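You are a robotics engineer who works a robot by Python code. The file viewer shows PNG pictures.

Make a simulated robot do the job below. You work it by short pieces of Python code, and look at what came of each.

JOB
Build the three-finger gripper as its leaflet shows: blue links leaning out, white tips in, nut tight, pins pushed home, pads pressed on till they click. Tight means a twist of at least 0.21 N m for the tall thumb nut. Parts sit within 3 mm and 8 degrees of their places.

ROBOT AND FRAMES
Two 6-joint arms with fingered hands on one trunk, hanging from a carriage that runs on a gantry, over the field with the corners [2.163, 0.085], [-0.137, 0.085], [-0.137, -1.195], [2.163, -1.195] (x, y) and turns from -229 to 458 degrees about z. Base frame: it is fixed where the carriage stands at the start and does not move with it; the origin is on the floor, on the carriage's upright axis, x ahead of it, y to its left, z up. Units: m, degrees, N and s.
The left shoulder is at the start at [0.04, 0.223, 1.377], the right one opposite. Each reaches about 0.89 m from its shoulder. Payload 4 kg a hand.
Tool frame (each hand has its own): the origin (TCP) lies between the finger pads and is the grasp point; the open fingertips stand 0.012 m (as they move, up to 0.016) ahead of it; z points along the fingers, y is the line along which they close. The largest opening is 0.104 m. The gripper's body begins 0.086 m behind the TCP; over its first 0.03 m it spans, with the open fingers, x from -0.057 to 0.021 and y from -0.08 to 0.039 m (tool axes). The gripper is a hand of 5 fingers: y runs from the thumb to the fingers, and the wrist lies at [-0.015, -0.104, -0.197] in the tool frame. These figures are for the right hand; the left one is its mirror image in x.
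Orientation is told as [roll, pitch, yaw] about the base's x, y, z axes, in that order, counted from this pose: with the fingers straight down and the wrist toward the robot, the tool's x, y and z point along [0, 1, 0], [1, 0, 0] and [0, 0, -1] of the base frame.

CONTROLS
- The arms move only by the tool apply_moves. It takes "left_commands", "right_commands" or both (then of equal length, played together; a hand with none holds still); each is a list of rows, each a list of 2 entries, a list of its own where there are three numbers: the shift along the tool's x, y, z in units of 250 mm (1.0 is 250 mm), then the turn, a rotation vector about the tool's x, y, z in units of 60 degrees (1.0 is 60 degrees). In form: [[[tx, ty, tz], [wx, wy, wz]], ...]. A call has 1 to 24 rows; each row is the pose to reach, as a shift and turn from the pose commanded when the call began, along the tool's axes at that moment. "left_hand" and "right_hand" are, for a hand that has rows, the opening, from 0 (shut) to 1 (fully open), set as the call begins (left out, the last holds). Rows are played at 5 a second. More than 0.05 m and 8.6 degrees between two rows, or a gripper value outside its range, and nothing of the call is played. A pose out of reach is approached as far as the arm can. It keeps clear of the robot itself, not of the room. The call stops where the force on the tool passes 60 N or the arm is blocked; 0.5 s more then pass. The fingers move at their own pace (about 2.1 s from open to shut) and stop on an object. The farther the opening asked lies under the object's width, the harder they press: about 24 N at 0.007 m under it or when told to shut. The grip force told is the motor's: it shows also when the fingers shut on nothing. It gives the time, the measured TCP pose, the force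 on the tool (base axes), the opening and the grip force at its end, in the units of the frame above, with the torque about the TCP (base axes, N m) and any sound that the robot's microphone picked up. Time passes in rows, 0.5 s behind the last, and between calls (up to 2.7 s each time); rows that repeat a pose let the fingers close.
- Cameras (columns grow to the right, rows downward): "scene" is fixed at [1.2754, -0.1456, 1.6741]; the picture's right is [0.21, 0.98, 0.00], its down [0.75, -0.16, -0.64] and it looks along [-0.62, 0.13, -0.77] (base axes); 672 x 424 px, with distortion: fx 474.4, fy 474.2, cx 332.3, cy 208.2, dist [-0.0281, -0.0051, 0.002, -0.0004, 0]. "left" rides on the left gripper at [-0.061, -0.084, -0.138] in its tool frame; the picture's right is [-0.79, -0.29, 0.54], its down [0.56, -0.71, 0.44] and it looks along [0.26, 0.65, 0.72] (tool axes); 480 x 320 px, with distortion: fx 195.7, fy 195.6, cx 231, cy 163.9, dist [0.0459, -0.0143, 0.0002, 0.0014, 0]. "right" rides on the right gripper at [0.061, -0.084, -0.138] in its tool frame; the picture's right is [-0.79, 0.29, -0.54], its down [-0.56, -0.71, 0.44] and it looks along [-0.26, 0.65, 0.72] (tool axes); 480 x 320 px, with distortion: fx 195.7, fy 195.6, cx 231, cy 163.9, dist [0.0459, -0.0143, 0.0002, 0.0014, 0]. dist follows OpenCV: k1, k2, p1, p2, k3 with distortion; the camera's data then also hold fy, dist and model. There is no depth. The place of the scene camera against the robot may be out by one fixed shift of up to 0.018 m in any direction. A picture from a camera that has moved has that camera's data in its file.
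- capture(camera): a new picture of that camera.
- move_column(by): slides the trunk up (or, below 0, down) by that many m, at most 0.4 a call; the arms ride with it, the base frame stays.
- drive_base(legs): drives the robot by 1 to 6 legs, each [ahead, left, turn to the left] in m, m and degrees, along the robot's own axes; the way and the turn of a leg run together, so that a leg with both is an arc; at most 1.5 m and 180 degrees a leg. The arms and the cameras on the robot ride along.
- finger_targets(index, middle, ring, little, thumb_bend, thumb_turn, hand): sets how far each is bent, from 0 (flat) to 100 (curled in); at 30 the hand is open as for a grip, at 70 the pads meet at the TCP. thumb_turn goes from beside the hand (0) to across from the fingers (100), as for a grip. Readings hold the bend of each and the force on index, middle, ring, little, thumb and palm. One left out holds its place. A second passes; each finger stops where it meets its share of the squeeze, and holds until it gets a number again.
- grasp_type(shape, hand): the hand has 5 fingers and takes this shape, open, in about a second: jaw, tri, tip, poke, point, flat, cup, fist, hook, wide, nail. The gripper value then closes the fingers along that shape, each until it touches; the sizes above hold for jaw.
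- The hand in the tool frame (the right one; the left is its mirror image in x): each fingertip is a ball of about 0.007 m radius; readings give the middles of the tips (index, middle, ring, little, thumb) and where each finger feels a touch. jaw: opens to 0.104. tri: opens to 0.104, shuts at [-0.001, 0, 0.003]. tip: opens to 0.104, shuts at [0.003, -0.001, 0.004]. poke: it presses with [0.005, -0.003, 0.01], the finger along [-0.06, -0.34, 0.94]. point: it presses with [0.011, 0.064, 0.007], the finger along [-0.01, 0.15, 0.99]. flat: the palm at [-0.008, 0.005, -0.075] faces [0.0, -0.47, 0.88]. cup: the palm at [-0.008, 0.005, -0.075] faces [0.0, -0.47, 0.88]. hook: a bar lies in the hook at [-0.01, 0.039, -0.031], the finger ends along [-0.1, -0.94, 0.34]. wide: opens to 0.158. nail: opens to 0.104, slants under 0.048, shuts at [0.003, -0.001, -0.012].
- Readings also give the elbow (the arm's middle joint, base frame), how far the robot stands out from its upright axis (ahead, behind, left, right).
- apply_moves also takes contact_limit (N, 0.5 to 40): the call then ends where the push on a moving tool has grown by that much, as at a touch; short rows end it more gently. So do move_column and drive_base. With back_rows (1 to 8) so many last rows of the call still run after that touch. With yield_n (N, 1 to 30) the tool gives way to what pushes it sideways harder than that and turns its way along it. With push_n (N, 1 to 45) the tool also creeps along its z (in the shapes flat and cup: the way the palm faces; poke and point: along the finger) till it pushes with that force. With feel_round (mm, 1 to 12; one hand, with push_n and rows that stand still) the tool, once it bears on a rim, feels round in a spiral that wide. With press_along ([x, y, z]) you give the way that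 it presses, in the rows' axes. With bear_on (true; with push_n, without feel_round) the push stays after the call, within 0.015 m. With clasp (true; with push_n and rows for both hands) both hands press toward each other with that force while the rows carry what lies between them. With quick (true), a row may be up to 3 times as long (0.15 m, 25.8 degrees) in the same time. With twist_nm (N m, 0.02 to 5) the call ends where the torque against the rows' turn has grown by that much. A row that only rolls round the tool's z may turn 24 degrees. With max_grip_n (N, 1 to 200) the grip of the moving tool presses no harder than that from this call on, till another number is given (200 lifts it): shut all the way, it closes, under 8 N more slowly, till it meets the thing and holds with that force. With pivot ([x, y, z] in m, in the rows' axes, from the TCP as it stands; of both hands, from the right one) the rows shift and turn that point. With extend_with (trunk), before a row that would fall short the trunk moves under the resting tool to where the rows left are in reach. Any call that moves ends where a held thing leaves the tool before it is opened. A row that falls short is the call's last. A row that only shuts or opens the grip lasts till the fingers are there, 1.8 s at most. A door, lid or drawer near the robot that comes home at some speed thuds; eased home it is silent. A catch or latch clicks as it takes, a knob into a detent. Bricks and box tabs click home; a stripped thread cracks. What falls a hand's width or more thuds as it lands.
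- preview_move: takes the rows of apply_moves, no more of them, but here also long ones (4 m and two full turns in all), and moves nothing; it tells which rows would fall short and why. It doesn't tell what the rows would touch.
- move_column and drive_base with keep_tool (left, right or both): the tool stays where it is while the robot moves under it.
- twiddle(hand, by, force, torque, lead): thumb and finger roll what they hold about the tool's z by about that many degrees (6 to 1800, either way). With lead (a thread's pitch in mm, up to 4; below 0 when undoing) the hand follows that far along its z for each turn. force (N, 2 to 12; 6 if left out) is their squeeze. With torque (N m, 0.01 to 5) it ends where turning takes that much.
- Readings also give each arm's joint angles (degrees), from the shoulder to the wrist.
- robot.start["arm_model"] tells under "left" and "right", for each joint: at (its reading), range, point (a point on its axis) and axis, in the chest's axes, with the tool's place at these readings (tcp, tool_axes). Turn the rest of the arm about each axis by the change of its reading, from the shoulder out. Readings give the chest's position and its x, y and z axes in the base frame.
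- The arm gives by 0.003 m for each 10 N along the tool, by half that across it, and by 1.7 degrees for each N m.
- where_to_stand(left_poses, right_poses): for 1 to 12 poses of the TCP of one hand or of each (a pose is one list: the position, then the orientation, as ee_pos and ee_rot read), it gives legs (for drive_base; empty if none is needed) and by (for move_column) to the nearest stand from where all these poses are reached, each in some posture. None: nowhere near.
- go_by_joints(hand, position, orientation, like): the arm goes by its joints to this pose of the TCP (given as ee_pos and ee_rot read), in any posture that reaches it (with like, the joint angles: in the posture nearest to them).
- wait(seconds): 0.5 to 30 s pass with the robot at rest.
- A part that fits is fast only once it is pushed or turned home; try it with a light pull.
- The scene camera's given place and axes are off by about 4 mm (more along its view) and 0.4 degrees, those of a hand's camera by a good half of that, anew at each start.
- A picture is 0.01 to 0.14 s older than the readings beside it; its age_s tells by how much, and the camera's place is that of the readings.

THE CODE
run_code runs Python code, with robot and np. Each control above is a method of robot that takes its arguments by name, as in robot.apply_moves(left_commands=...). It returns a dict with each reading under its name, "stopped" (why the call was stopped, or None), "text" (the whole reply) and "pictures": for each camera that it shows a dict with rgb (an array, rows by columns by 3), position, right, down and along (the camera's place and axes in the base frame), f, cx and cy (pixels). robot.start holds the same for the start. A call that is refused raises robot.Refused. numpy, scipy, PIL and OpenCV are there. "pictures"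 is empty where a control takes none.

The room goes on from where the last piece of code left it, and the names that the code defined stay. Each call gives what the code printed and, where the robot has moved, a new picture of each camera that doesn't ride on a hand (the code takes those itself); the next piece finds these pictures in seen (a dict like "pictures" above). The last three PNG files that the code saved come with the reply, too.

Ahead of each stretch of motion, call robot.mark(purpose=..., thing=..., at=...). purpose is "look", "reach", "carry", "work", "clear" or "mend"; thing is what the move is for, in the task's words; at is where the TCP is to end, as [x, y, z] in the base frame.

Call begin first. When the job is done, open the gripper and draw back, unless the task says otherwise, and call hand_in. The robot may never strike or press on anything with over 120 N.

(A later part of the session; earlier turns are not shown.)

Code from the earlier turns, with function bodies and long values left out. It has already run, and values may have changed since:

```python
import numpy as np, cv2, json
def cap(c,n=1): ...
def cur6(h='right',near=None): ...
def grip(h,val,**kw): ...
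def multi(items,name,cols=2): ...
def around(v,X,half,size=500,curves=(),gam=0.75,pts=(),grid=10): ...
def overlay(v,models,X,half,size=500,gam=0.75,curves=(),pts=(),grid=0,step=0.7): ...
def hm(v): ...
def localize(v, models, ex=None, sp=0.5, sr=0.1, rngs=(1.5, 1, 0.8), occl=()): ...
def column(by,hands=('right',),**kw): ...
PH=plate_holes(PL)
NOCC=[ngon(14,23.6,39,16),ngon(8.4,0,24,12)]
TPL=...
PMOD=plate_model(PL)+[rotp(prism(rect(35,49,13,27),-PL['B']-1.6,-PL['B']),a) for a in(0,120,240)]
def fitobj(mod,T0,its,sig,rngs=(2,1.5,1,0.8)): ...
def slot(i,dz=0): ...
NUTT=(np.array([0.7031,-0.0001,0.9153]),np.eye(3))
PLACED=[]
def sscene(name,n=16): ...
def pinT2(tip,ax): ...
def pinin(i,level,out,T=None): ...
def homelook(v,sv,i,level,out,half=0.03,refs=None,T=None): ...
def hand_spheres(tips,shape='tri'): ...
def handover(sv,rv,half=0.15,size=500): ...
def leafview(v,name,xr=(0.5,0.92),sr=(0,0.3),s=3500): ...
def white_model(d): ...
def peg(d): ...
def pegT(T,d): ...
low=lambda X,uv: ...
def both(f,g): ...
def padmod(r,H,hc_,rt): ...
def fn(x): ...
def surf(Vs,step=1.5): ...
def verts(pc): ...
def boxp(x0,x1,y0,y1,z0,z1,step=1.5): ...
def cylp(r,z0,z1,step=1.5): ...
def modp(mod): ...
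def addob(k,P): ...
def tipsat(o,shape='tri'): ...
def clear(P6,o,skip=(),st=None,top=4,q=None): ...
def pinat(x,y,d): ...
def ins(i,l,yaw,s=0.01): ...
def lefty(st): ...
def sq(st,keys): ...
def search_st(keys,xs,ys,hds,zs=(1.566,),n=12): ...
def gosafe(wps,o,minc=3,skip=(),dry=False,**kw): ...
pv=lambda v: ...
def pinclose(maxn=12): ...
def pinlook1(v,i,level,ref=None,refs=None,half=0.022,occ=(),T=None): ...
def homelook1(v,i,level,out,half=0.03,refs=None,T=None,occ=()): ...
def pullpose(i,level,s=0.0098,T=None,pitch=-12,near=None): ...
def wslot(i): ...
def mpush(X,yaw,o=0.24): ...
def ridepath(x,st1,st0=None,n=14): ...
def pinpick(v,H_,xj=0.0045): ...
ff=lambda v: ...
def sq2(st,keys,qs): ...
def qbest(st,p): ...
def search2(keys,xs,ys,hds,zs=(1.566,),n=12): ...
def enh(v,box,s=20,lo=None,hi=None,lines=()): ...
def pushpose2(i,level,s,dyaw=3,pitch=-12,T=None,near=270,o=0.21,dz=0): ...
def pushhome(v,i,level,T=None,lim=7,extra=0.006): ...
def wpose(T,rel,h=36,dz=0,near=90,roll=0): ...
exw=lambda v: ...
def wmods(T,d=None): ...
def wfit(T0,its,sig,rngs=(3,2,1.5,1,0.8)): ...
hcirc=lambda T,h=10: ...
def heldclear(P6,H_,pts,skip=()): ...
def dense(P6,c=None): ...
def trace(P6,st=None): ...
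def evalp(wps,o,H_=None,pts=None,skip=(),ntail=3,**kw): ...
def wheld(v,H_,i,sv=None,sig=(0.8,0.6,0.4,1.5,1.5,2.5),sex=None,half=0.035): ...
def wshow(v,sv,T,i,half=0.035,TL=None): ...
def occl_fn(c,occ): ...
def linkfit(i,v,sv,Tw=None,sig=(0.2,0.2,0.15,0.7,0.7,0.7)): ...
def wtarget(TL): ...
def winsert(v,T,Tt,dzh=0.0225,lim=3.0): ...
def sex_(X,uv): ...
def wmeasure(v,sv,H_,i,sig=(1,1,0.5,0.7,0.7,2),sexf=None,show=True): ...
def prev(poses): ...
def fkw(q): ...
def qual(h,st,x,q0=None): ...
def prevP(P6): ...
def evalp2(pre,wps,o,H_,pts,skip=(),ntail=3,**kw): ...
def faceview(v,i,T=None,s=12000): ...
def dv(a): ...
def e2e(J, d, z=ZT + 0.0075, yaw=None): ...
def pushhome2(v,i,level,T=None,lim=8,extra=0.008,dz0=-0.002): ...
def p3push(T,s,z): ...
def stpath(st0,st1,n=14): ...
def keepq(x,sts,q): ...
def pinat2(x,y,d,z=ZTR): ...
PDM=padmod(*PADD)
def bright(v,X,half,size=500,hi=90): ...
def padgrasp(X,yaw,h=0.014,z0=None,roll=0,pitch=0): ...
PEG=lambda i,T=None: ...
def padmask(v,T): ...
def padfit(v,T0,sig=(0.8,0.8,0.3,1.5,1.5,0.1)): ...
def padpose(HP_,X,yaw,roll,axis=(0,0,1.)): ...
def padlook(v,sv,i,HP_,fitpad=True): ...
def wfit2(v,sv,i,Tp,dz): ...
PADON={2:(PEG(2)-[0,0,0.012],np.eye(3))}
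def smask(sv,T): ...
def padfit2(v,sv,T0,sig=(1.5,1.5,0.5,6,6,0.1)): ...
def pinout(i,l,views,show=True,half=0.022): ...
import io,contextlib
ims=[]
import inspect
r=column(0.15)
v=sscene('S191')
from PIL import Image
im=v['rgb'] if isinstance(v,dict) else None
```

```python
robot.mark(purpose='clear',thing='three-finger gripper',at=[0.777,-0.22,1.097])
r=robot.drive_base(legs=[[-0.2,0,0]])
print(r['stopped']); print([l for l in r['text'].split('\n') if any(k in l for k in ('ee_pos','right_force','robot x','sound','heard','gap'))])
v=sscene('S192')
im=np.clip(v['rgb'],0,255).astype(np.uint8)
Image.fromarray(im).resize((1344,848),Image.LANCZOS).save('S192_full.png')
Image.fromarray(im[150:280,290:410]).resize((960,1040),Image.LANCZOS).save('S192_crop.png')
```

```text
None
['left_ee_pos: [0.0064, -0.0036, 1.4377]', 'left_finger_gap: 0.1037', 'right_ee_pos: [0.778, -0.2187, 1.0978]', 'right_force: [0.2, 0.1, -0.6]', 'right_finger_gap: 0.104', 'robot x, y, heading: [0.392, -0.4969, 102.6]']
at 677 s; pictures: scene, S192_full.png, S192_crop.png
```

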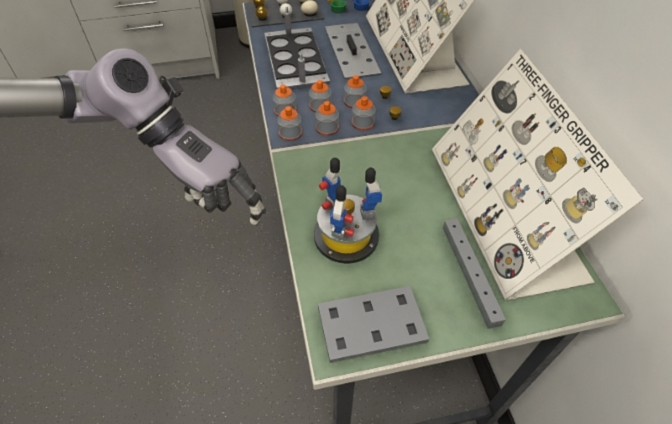

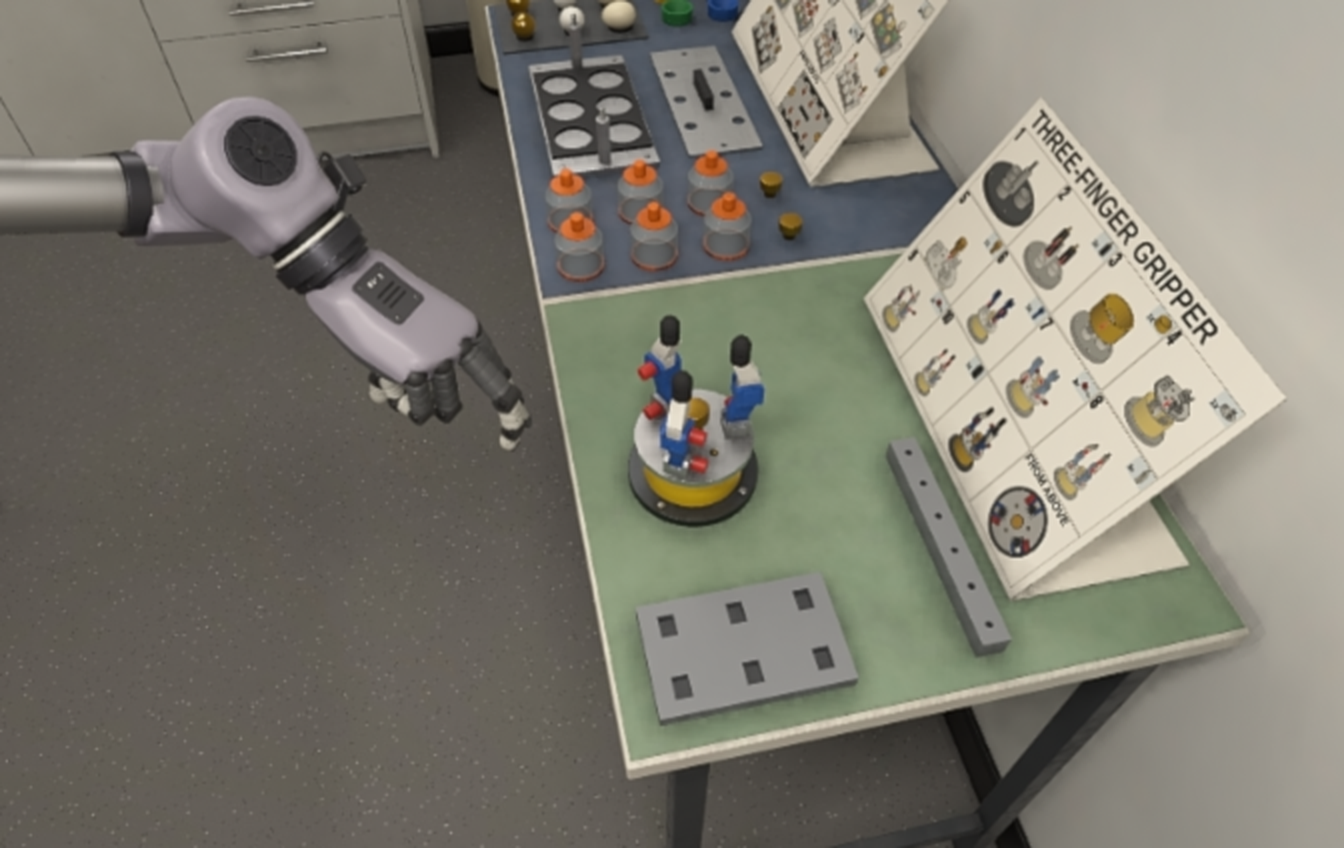

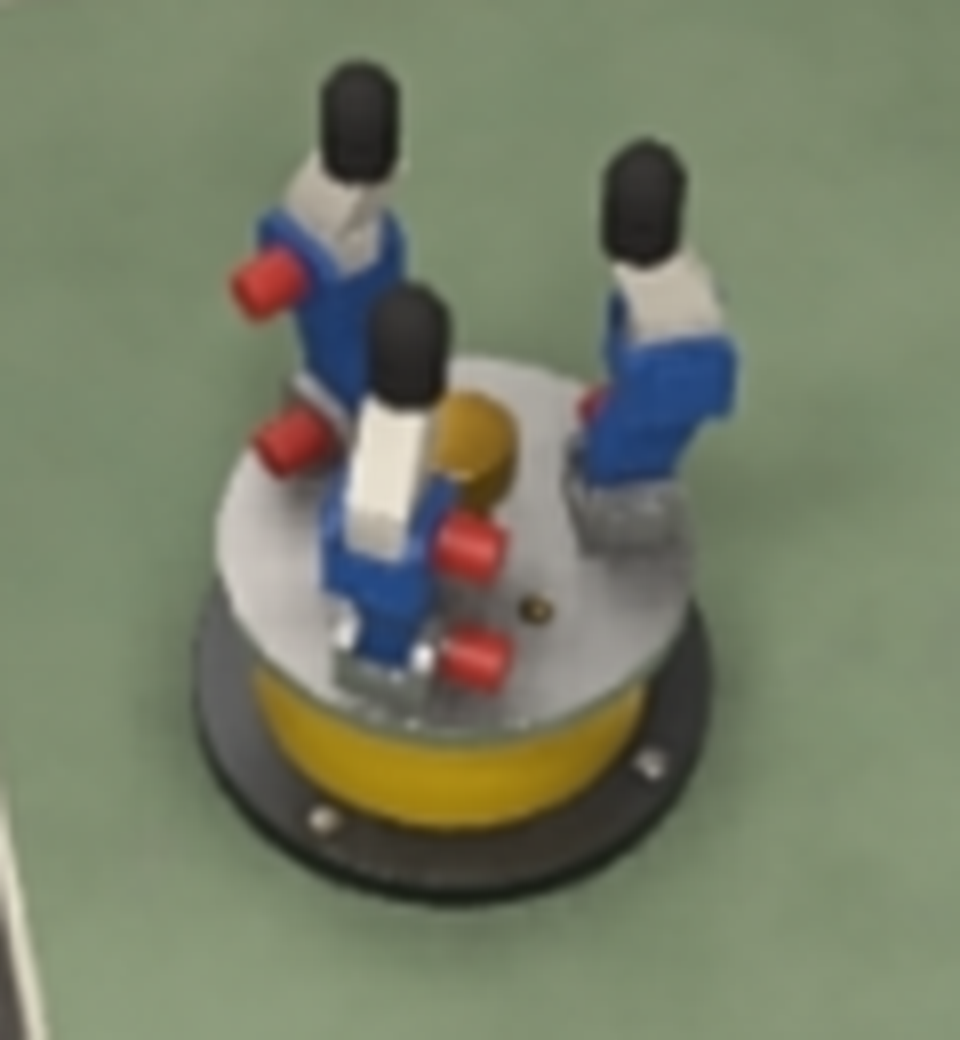

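```python
v=cap('right',16)
im=np.clip(v['rgb'],0,255).astype(np.uint8)
Image.fromarray(im).resize((1440,960),Image.LANCZOS).save('R193.png')
v=cap('left',16)
im=np.clip(v['rgb'],0,255).astype(np.uint8)
Image.fromarray(im).resize((1440,960),Image.LANCZOS).save('L193.png')
```

```text
at 677 s; pictures: R193.png, L193.png
```

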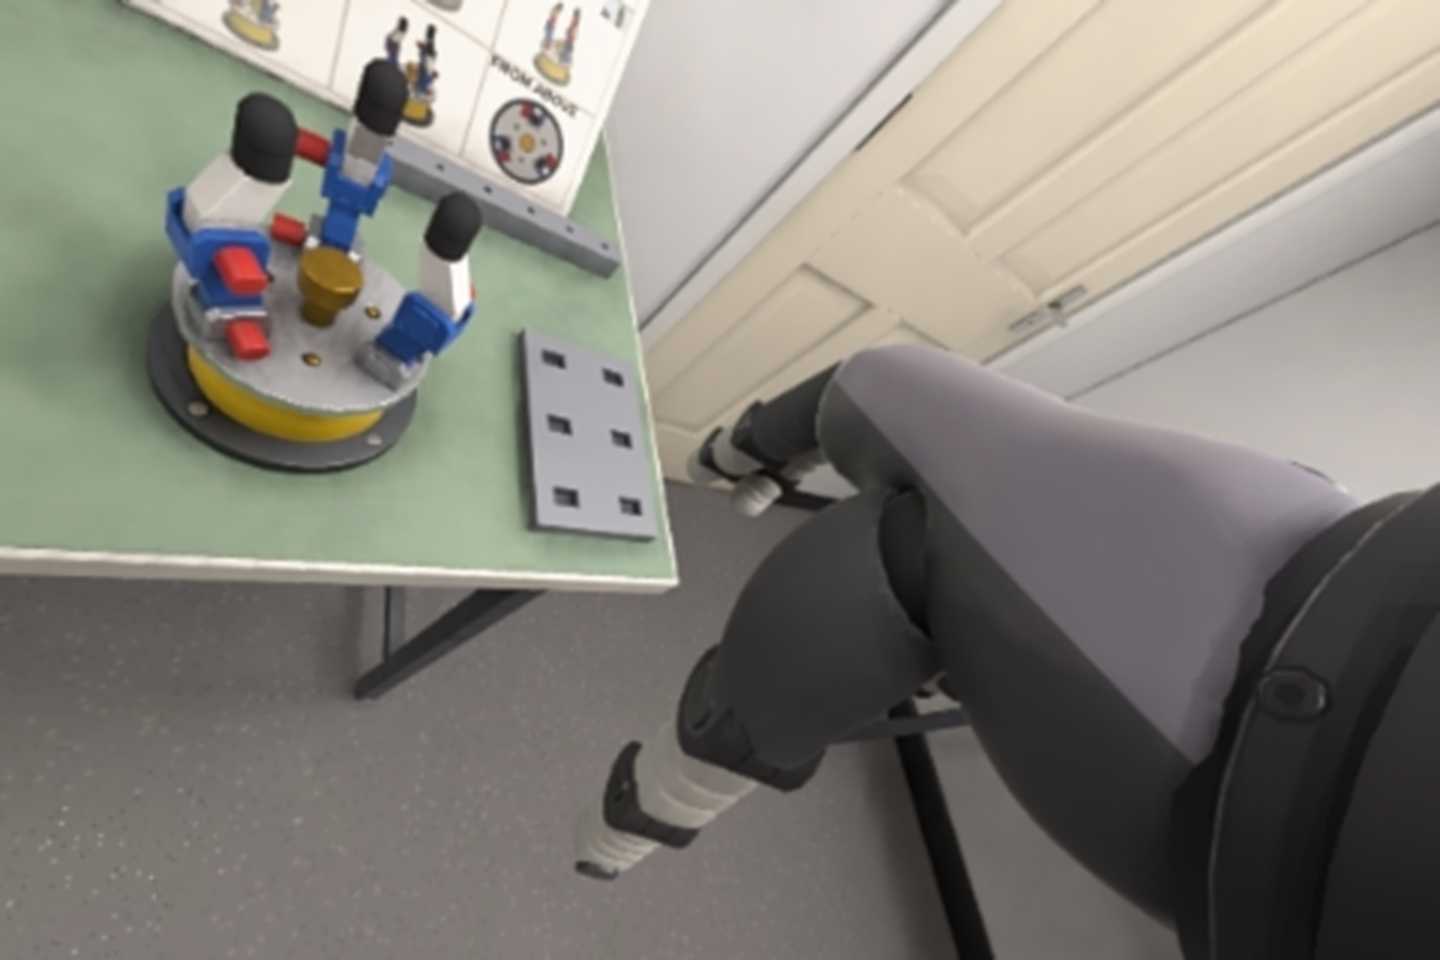

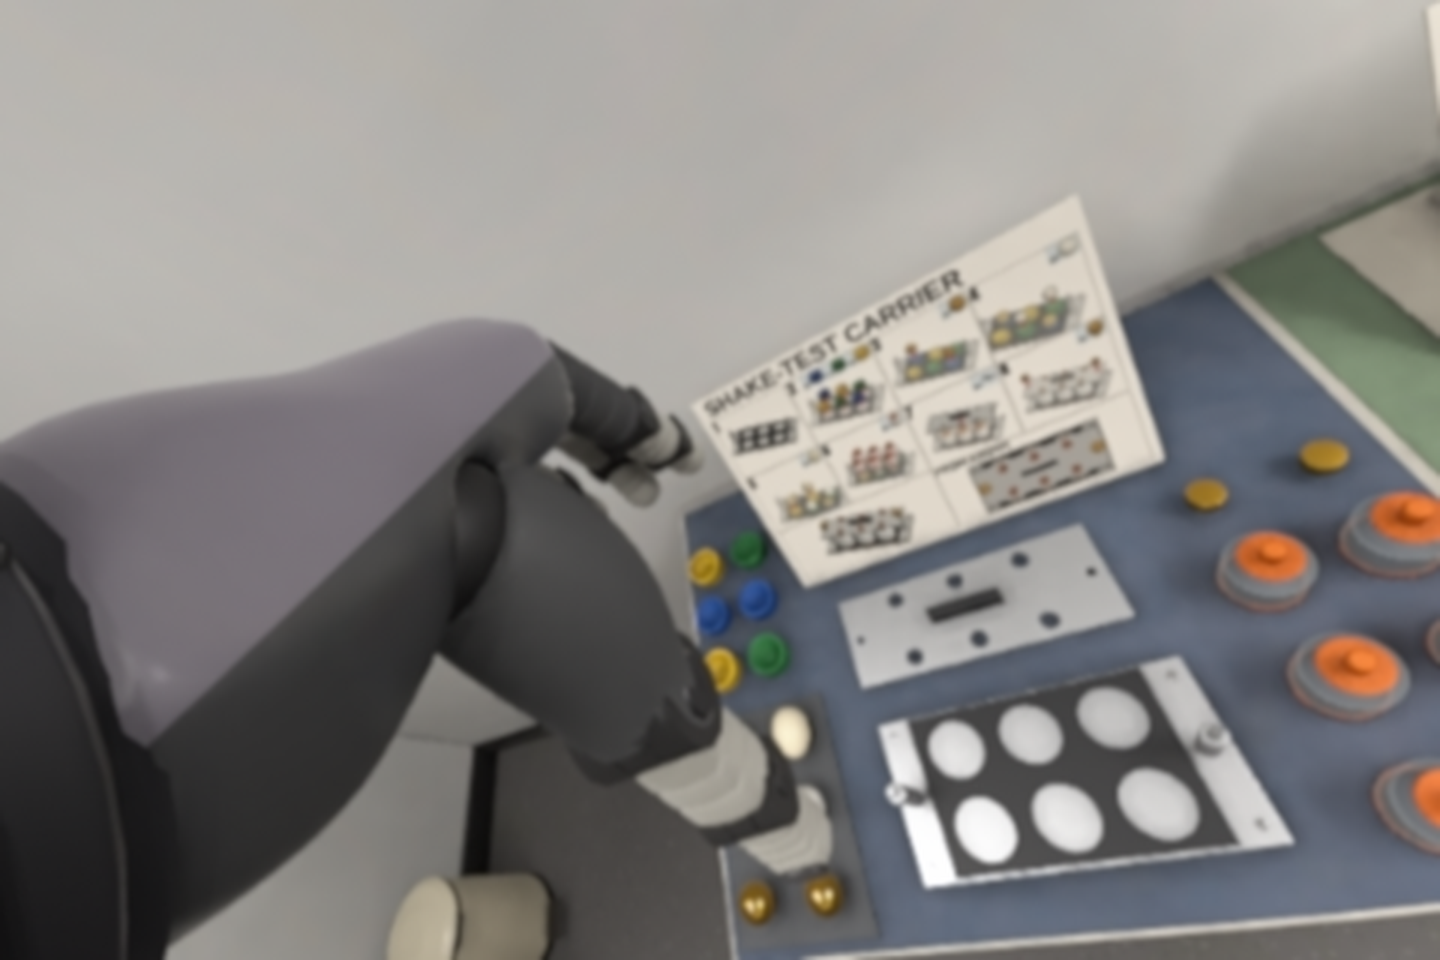

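Request:
hand_in()

```text
Handed in.
```

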